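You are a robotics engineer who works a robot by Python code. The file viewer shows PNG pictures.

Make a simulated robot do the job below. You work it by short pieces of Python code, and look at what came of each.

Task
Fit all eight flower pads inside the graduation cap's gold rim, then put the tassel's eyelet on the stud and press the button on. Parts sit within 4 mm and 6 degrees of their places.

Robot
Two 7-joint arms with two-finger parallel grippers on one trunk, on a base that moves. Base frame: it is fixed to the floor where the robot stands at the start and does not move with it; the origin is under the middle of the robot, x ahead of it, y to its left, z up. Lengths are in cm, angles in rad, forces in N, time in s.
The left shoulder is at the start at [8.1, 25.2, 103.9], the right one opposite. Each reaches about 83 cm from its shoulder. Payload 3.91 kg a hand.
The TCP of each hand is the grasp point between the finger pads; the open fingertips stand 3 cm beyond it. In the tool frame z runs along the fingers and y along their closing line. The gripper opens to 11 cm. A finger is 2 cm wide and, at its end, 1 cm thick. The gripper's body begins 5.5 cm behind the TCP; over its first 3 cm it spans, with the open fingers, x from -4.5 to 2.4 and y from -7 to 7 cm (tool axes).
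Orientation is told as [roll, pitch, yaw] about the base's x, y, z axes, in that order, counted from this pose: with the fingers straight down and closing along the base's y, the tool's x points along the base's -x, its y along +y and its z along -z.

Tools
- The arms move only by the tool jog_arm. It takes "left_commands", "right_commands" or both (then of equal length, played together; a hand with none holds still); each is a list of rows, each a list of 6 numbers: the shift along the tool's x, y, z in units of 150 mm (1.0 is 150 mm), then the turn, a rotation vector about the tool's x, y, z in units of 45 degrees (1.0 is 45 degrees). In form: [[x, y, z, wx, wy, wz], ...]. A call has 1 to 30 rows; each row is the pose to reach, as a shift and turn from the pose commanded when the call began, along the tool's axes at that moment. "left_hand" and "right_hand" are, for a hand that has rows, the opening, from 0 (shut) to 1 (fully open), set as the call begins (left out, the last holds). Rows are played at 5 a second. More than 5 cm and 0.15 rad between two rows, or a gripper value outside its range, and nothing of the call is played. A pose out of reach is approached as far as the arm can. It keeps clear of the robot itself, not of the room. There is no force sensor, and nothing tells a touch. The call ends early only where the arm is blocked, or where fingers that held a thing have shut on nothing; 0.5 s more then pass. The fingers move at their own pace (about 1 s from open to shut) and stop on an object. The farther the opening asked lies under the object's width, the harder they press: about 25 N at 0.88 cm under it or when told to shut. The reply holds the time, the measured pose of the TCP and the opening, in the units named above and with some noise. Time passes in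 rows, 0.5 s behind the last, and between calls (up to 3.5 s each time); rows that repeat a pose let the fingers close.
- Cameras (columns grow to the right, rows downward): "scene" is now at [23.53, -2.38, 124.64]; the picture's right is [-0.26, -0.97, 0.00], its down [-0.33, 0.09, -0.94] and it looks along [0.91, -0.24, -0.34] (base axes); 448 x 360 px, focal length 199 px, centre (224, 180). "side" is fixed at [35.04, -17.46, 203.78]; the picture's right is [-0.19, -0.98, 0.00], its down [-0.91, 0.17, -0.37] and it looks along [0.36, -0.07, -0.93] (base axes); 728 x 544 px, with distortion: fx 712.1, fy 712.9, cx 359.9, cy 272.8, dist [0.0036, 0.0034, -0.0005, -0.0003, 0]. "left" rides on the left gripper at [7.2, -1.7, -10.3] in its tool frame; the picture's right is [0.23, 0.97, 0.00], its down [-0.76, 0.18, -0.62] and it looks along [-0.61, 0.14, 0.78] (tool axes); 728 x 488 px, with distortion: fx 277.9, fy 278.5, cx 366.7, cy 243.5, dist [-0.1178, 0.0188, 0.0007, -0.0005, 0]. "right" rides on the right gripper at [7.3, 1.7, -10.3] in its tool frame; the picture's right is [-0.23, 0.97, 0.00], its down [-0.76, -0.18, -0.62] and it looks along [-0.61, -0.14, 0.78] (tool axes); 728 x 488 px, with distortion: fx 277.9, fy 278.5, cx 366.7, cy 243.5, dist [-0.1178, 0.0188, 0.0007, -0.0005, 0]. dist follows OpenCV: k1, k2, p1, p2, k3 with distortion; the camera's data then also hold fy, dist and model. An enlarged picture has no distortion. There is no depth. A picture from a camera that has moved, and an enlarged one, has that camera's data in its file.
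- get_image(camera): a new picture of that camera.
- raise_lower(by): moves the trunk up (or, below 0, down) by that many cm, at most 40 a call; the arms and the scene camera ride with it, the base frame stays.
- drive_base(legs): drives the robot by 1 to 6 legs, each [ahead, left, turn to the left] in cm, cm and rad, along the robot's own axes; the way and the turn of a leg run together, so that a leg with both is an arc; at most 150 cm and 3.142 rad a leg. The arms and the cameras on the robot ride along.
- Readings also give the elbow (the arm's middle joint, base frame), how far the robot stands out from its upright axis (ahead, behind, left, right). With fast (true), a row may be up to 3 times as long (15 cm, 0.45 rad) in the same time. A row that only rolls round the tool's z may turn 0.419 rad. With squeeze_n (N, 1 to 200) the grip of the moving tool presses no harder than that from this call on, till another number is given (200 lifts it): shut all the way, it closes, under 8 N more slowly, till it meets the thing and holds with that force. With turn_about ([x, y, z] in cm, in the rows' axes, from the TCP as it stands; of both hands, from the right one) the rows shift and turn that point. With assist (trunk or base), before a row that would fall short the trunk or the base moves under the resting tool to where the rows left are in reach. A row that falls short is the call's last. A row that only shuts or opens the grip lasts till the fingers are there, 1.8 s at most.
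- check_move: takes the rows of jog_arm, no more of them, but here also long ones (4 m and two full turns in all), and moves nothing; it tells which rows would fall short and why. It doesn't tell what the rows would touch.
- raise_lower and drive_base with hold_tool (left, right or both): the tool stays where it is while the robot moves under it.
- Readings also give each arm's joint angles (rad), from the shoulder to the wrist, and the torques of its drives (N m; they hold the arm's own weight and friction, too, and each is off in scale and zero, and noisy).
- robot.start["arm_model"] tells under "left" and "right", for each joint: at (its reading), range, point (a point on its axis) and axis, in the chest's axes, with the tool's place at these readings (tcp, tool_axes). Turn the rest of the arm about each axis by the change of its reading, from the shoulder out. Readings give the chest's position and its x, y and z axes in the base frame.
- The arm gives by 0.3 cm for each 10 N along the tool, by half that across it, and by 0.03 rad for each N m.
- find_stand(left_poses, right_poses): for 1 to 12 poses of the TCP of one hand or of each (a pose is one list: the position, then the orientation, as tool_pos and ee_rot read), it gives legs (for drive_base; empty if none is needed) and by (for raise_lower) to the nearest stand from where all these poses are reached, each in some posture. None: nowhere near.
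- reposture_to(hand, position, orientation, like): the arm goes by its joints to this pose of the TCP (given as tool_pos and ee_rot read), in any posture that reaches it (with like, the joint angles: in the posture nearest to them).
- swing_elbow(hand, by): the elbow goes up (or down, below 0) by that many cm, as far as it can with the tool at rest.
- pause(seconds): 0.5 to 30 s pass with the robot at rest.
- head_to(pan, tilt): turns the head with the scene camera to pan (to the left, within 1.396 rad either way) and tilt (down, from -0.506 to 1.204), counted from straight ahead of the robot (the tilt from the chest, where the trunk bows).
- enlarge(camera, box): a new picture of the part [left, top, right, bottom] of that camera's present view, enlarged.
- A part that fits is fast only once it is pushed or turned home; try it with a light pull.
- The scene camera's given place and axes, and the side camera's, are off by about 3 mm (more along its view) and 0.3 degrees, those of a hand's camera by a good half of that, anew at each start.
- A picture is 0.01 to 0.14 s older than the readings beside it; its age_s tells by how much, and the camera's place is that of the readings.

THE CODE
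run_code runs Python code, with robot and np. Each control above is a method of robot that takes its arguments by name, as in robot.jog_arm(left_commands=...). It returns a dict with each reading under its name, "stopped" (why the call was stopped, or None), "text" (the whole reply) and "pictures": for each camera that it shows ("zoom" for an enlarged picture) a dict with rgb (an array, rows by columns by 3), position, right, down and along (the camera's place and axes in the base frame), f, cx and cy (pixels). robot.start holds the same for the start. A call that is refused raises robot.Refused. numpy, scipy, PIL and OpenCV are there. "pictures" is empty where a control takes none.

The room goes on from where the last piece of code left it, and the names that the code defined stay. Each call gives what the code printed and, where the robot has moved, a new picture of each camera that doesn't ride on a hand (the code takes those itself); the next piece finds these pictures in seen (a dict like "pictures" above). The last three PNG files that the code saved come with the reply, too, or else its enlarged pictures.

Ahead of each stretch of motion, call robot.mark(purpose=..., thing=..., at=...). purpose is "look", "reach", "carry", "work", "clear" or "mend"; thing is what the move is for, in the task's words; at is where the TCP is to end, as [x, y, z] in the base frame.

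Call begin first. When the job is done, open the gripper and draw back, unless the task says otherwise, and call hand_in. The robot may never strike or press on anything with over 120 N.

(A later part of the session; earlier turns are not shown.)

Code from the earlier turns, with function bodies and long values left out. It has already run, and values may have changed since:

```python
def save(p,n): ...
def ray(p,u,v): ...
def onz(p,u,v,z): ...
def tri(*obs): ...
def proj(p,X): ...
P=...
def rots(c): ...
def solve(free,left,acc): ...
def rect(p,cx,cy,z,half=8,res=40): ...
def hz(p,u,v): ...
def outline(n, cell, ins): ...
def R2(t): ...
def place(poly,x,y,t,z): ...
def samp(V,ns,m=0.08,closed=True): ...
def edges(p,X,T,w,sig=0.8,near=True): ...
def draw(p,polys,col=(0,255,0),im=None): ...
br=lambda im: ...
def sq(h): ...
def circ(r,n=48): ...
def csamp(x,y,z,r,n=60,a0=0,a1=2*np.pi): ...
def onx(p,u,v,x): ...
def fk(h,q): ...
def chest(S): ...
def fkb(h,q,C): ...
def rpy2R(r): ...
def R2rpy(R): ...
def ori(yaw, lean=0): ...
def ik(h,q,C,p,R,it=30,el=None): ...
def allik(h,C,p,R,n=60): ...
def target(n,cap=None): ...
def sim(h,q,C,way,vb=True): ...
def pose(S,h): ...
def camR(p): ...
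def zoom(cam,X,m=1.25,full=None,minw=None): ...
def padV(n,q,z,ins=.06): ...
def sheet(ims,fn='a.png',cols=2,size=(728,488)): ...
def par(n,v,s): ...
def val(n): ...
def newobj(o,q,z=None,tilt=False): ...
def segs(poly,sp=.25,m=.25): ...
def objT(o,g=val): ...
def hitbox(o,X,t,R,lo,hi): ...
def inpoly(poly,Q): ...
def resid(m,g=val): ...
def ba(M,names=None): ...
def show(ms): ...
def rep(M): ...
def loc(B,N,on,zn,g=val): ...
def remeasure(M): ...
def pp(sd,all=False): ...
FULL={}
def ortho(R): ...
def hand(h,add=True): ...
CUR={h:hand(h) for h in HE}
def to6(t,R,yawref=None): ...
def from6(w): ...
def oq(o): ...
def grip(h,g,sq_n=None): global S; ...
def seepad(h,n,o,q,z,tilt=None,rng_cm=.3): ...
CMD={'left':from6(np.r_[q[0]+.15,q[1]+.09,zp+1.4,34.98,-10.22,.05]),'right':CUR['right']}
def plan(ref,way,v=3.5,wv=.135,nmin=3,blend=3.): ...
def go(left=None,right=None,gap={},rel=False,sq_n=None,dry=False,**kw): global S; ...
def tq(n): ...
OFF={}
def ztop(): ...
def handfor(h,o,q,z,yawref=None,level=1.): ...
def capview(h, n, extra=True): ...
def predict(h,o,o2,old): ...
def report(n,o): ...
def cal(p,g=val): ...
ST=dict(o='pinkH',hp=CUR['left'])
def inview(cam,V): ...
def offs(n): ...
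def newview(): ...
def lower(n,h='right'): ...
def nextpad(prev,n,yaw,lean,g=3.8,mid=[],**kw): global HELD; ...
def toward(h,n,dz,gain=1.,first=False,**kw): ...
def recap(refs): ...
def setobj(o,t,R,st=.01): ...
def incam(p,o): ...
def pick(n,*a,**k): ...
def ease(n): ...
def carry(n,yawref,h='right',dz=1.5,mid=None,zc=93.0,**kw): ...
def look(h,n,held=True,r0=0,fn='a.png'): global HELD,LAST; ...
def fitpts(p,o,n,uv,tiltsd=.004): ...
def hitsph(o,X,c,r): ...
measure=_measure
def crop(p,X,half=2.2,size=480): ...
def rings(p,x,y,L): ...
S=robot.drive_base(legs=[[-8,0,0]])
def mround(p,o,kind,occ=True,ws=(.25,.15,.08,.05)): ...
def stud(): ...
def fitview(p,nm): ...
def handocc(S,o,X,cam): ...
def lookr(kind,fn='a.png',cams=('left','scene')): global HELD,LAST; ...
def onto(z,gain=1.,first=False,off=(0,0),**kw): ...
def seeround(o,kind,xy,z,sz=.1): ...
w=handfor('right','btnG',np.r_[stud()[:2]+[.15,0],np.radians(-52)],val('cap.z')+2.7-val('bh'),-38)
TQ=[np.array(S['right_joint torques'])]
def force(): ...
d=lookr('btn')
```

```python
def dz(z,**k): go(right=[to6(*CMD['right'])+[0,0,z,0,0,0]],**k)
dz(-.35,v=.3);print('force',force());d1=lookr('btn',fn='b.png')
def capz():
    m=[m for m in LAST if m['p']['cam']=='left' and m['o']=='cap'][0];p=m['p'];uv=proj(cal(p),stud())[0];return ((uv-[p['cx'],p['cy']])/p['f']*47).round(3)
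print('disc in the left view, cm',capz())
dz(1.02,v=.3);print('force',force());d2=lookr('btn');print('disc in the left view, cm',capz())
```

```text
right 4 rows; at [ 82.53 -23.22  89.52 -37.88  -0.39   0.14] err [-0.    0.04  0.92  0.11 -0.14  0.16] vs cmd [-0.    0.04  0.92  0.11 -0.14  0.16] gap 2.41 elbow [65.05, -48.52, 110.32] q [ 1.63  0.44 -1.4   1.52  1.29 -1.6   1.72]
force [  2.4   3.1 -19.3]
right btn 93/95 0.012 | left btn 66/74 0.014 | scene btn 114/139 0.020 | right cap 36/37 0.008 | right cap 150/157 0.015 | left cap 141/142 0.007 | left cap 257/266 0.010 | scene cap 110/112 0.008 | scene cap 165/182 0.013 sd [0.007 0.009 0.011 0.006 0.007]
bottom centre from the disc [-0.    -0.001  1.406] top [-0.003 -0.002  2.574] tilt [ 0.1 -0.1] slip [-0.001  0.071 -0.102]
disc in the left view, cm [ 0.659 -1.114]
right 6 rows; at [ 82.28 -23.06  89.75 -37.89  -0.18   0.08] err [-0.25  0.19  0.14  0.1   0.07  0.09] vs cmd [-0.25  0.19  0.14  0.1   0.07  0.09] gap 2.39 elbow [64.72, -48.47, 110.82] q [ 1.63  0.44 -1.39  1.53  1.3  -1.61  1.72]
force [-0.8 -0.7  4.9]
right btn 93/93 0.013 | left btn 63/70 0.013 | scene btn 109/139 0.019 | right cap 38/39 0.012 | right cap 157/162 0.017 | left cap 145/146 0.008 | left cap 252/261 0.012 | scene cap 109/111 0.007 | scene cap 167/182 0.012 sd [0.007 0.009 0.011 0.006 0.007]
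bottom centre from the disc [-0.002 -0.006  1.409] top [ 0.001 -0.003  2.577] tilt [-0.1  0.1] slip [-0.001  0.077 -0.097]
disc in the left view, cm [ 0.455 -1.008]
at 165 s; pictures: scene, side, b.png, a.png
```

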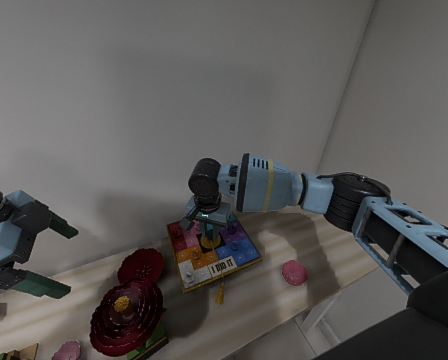

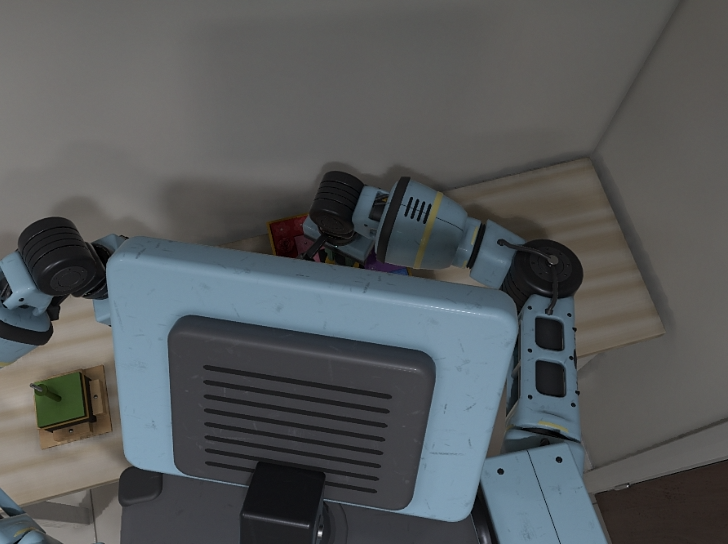

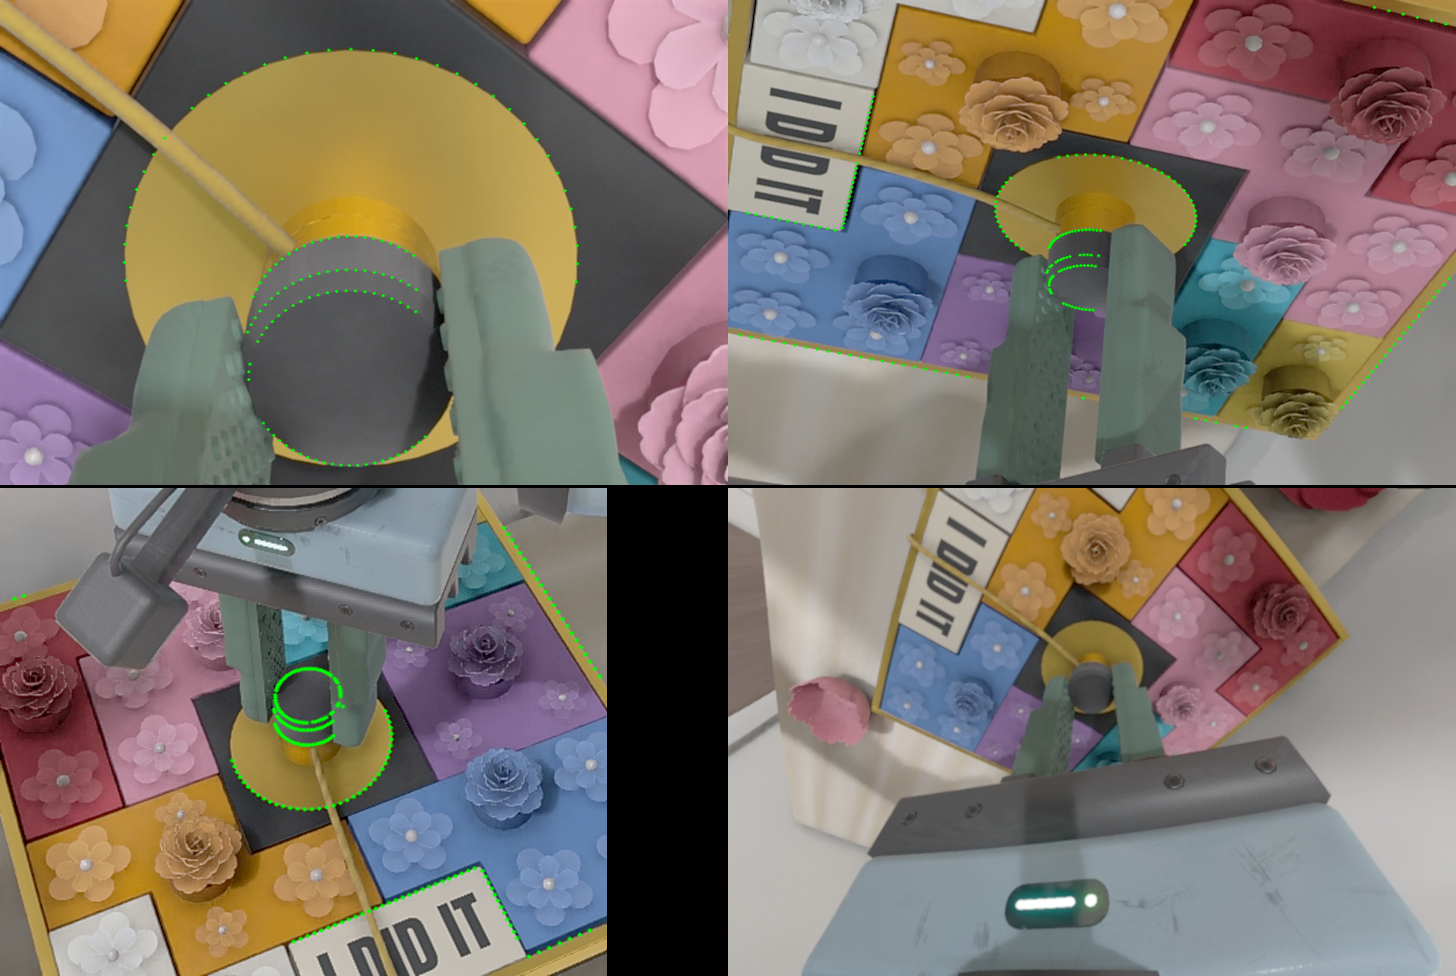

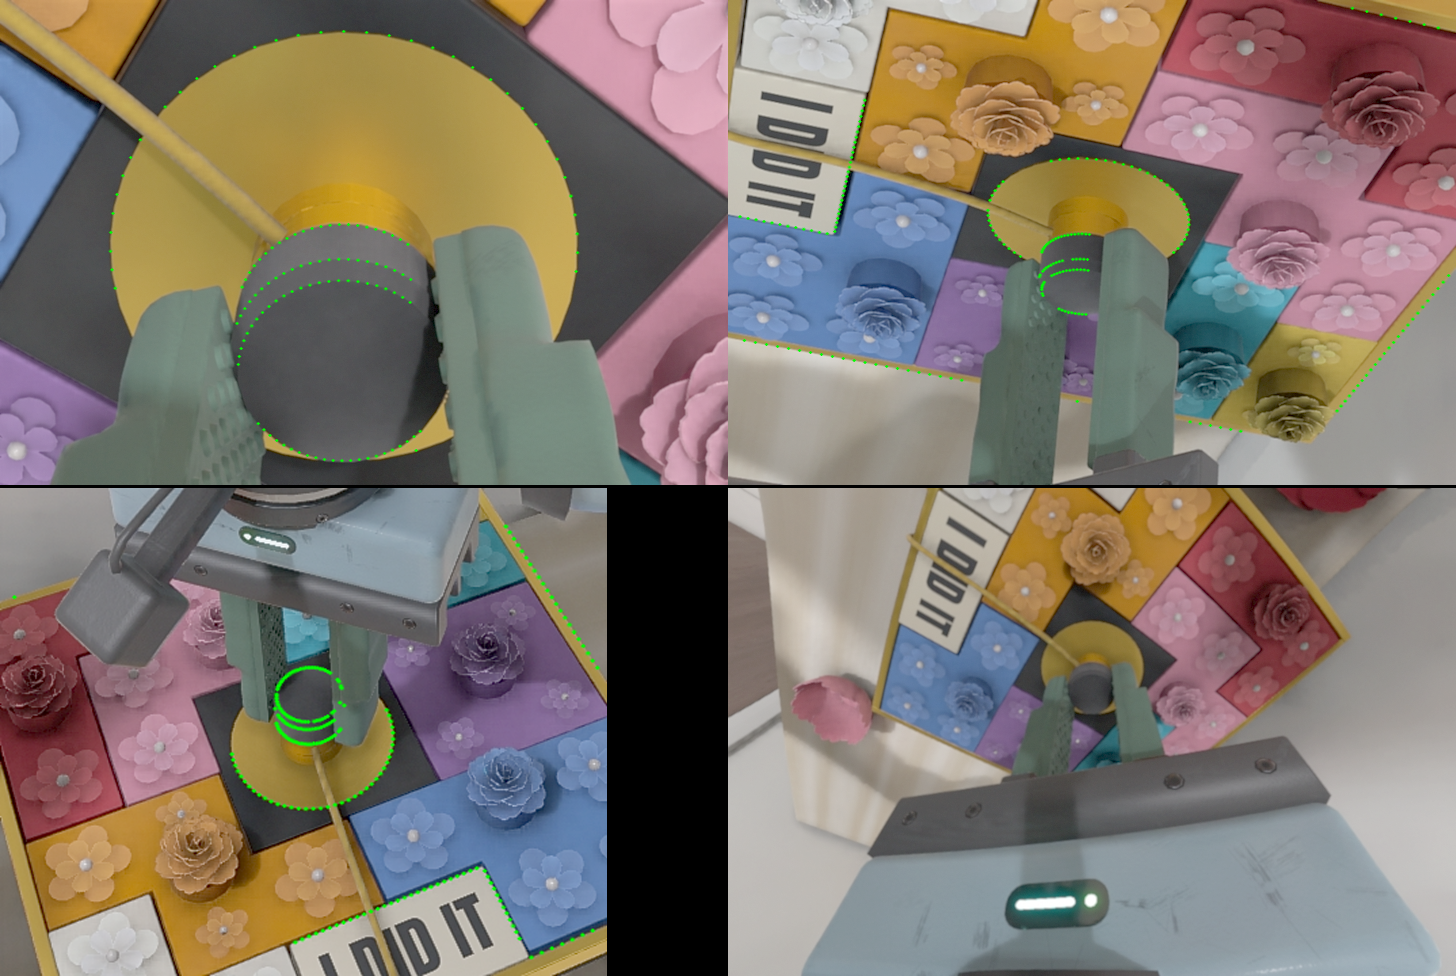

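```python
dz(-.24,v=.3);print(force())
robot.mark(purpose='clear',thing='button',at=[72,-42,104])
grip('right',5.5)
w0=to6(*CMD['right'])
go(right=[[w0[0],w0[1],98,*w0[3:]],[72,-42,102,10,-10]],gap={'right':11},blend=4)
FULL['scene']=robot.get_image(camera='scene')['pictures']['scene'];FULL['scene']['cam']='scene';hand('left',False)
HELD=None;recap([])
V=place(sq(12),*oq('cap'),val('cap.z'));FP=[zoom(c,V,1.05,FULL[c]) for c in('scene','left','right')]
FP.append(robot.enlarge(camera='scene',box=[0,180,330,360])['pictures']['zoom'])
sheet([br(p['rgb']) for p in FP],size=(800,560))
```

```text
right 3 rows; at [ 82.35 -23.19  89.46 -37.82  -0.25   0.06] err [-0.18  0.07  0.09  0.17  0.01  0.07] vs cmd [-0.18  0.07  0.09  0.17  0.01  0.07] gap 2.39 elbow [64.43, -48.29, 110.58] q [ 1.63  0.45 -1.39  1.53  1.29 -1.6   1.72]
[-0.8 -1.5  2.5]
gap 5.5 None moved [ 0.01 -0.02  0.03 -0.01 -0.   -0.01]
right 11 rows; at [ 71.74 -41.64 102.11  10.05 -10.15  -0.18] err [-0.26  0.36  0.11  0.05 -0.15 -0.18] vs cmd [-0.26  0.36  0.11  0.05 -0.15 -0.18] gap 10.94 elbow [49.51, -66.22, 117.04] q [ 1.73  1.18 -1.22  2.21  1.48 -1.63  0.83]
cap moved [-0.056 -0.063] 0.14 [0.011, 0.011, 0.009, 0.008]
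at 170 s; pictures: scene, side, a.png
```

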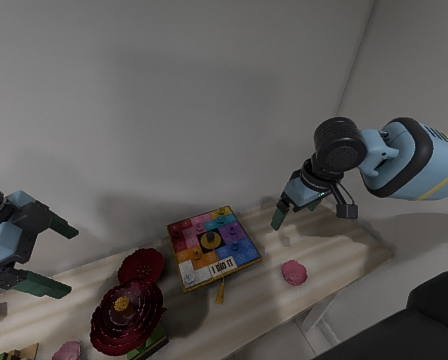

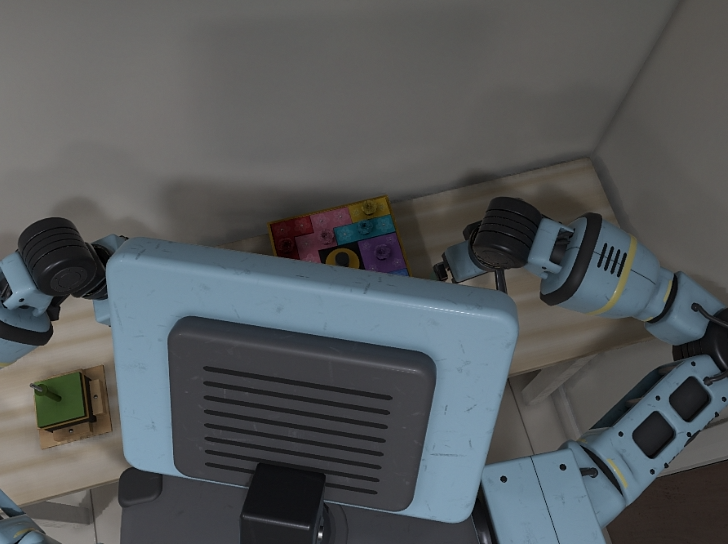

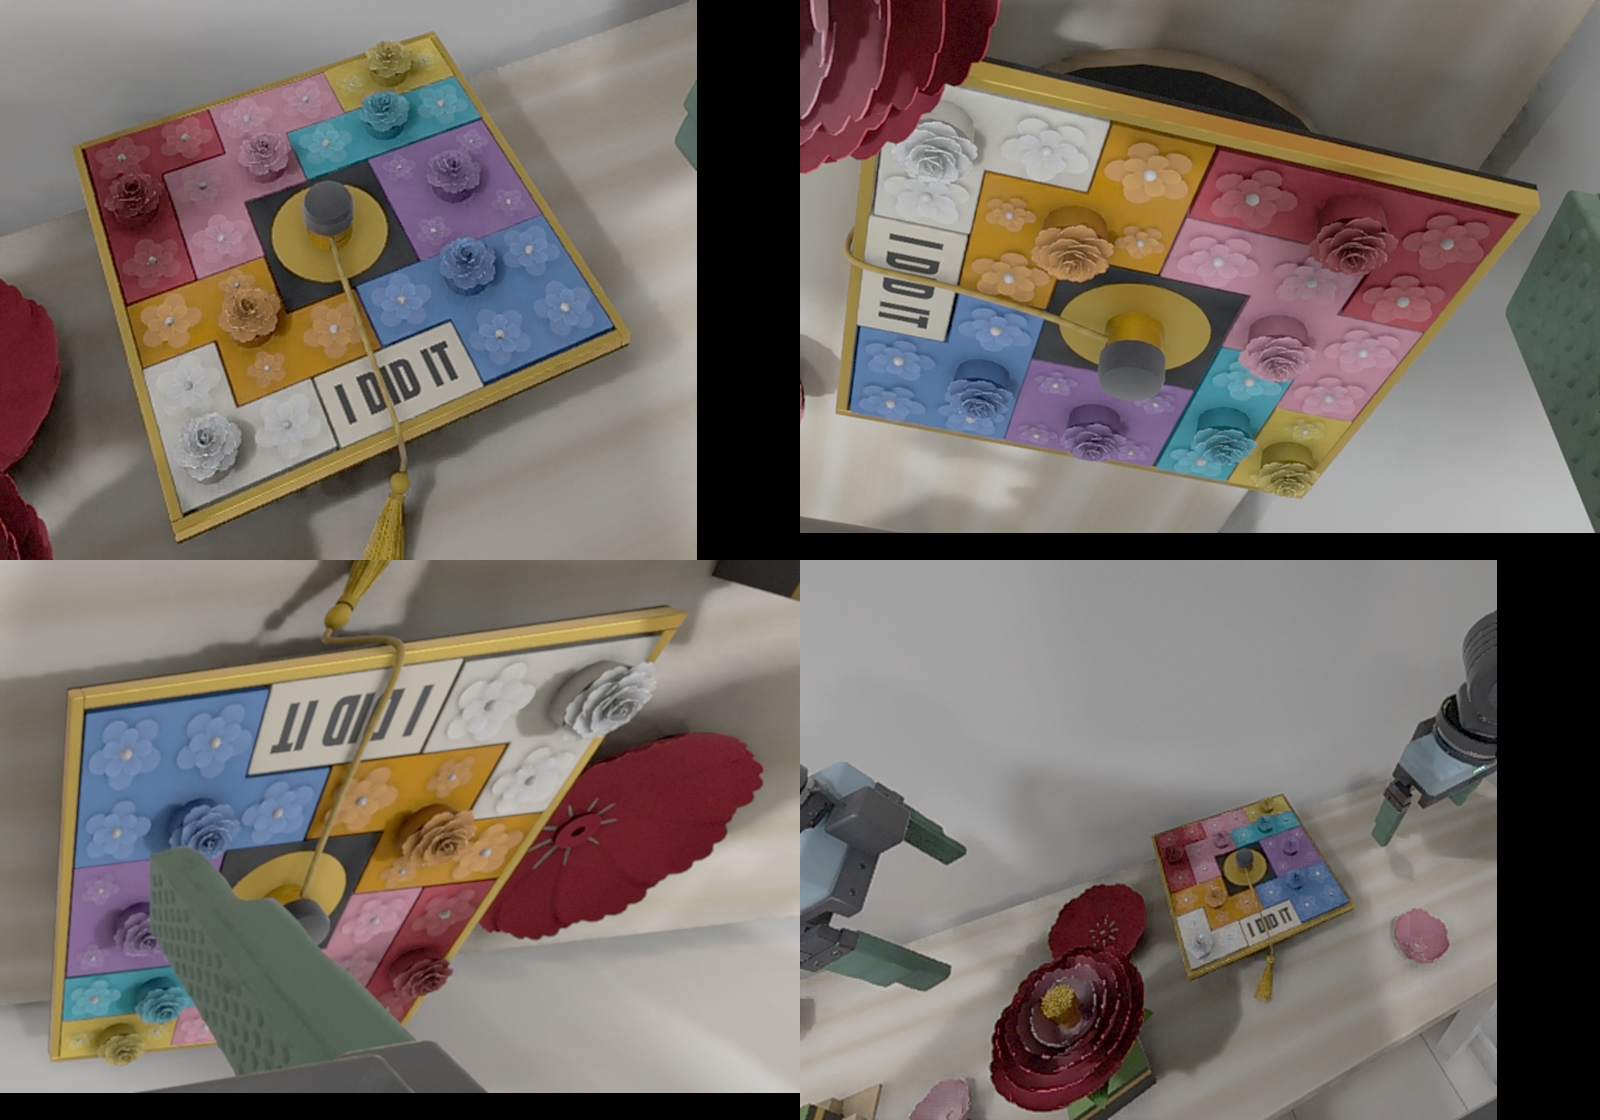

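```python
OFF.clear();PLACED={n:tq(n) for n in P}
import io,contextlib
for n in P:
    newobj('fin',tq(n),ztop(),True);ST['o']='fin'
    with contextlib.redirect_stdout(io.StringIO()): e=look('right',n,held=False)
    report(n,ST['o'])
HELD=None;newobj('bf',oq('cap'),val('cap.z')+2.577,True);names=['bf.'+k for k in'xyzuv'];fl=[];ims=[]
for cam in('left','scene'):
    p=zoom(cam,np.vstack([place(circ(3.2,8),*oq('cap'),val('cap.z')),stud()+[0,0,3]]),1.05,FULL[cam]);p['vw'],nm=newview();names+=nm;fitview(p,nm)
    fl+=[measure(p,'cap','cap',S,rng_cm=0),mround(p,'bf','btn')]
ba(fl,names);print('button top',(objT('bf')[0]-stud()).round(2),np.degrees([val('bf.u'),val('bf.v')]).round(1),'cap',oq('cap').round(3))
sheet([show(fl[:2]),show(fl[2:])])
```

```text
yellow off (cap axes) [-0.131  0.312] deg 0.06 corner max [0.135 0.314] height 0.19 0.25
teal off (cap axes) [0.051 0.004] deg 0.25 corner max [0.074 0.012] height -0.02 0.05
red off (cap axes) [-0.046 -0.059] deg -0.09 corner max [0.056 0.068] height -0.04 0.16
purple off (cap axes) [0.028 0.017] deg -0.07 corner max [0.032 0.021] height -0.05 0.03
white off (cap axes) [0.059 0.058] deg -0.05 corner max [0.061 0.06 ] height -0.03 0.02
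blue off (cap axes) [0.067 0.085] deg -0.36 corner max [0.1   0.119] height -0.05 0.08
orange off (cap axes) [0.015 0.009] deg 0.11 corner max [0.026 0.016] height -0.17 0.07
pink off (cap axes) [-0.006 -0.085] deg -0.21 corner max [0.025 0.104] height -0.01 0.01
button top [ 0.   -0.    2.56] [-0.1 -0.1] cap [ 82.263 -23.144   0.066]
at 170 s; pictures: a.png
```

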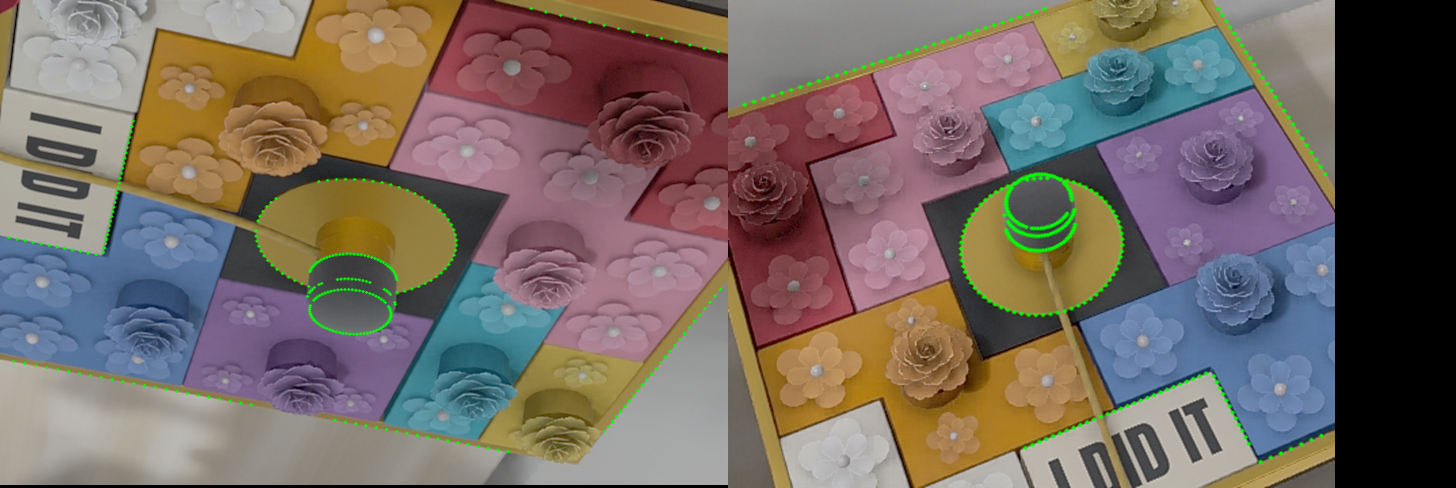

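```python
ims=[];FULL['side']=robot.get_image(camera='side')['pictures']['side'];FULL['side']['cam']='side'
for cam,vw in(('left',fl[0]['p']['vw']),('scene',fl[2]['p']['vw']),('right',None),('side',None)):
    p=zoom(cam,padV('yellow',tq('yellow'),ztop(),-1.5),1,FULL[cam])
    if vw:p['vw']=vw
    p=crop(p,np.r_[tq('yellow')[:2],ztop()],6,600);ims.append(br(draw(cal(p),[padV('yellow',tq('yellow'),ztop())]) if vw else p['rgb']))
sheet(ims,size=(600,600))
```

```text
at 170 s; pictures: a.png
```

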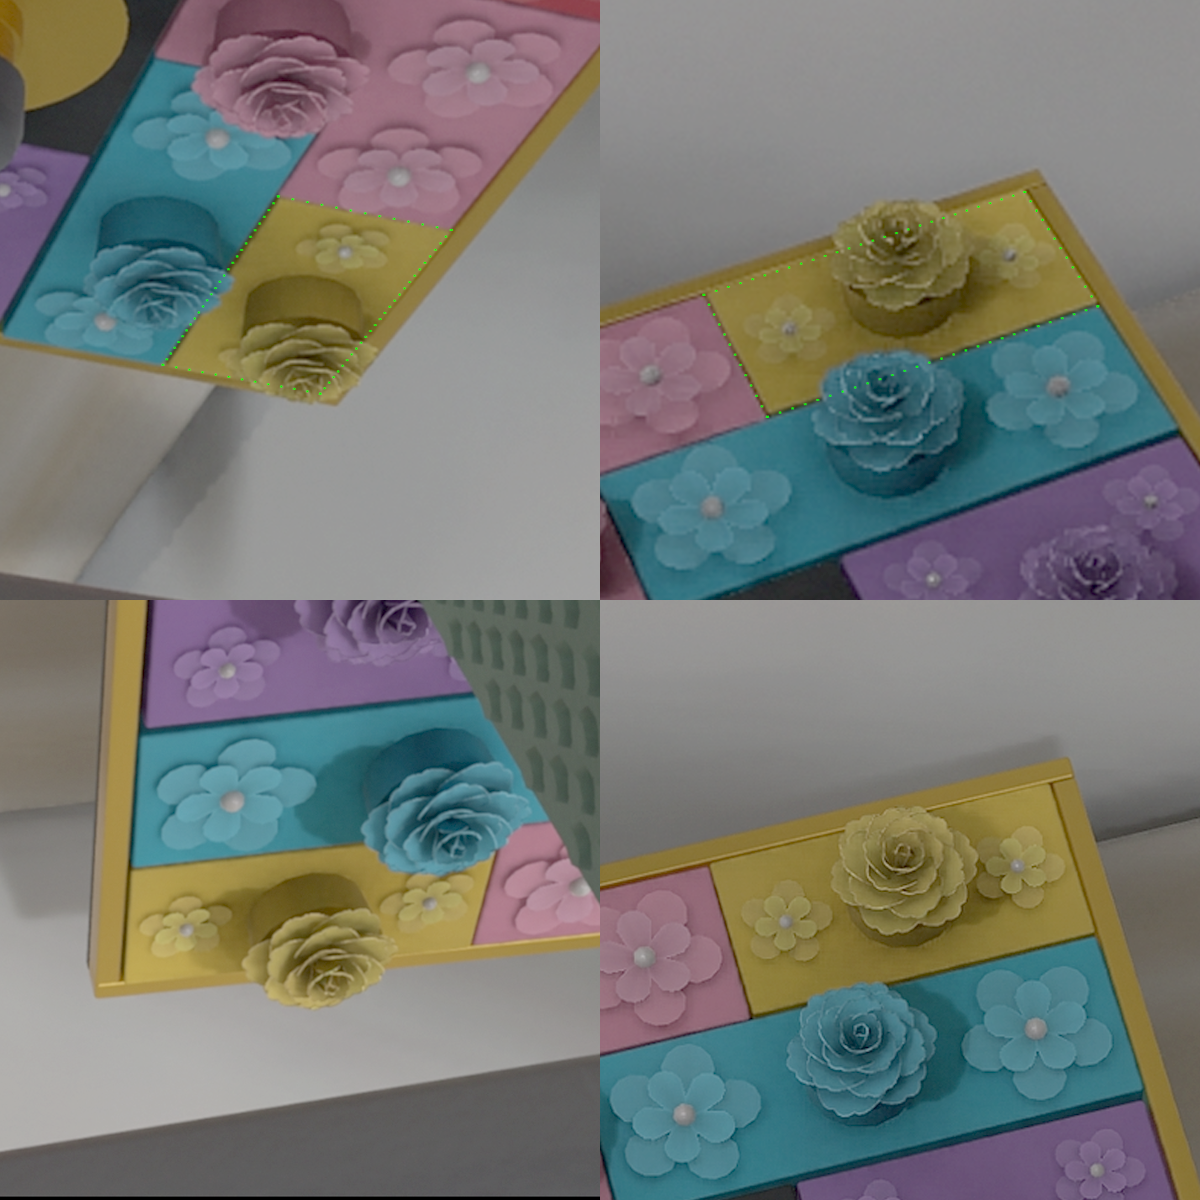

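Request:
hand_in()

```text
Handed in.
```

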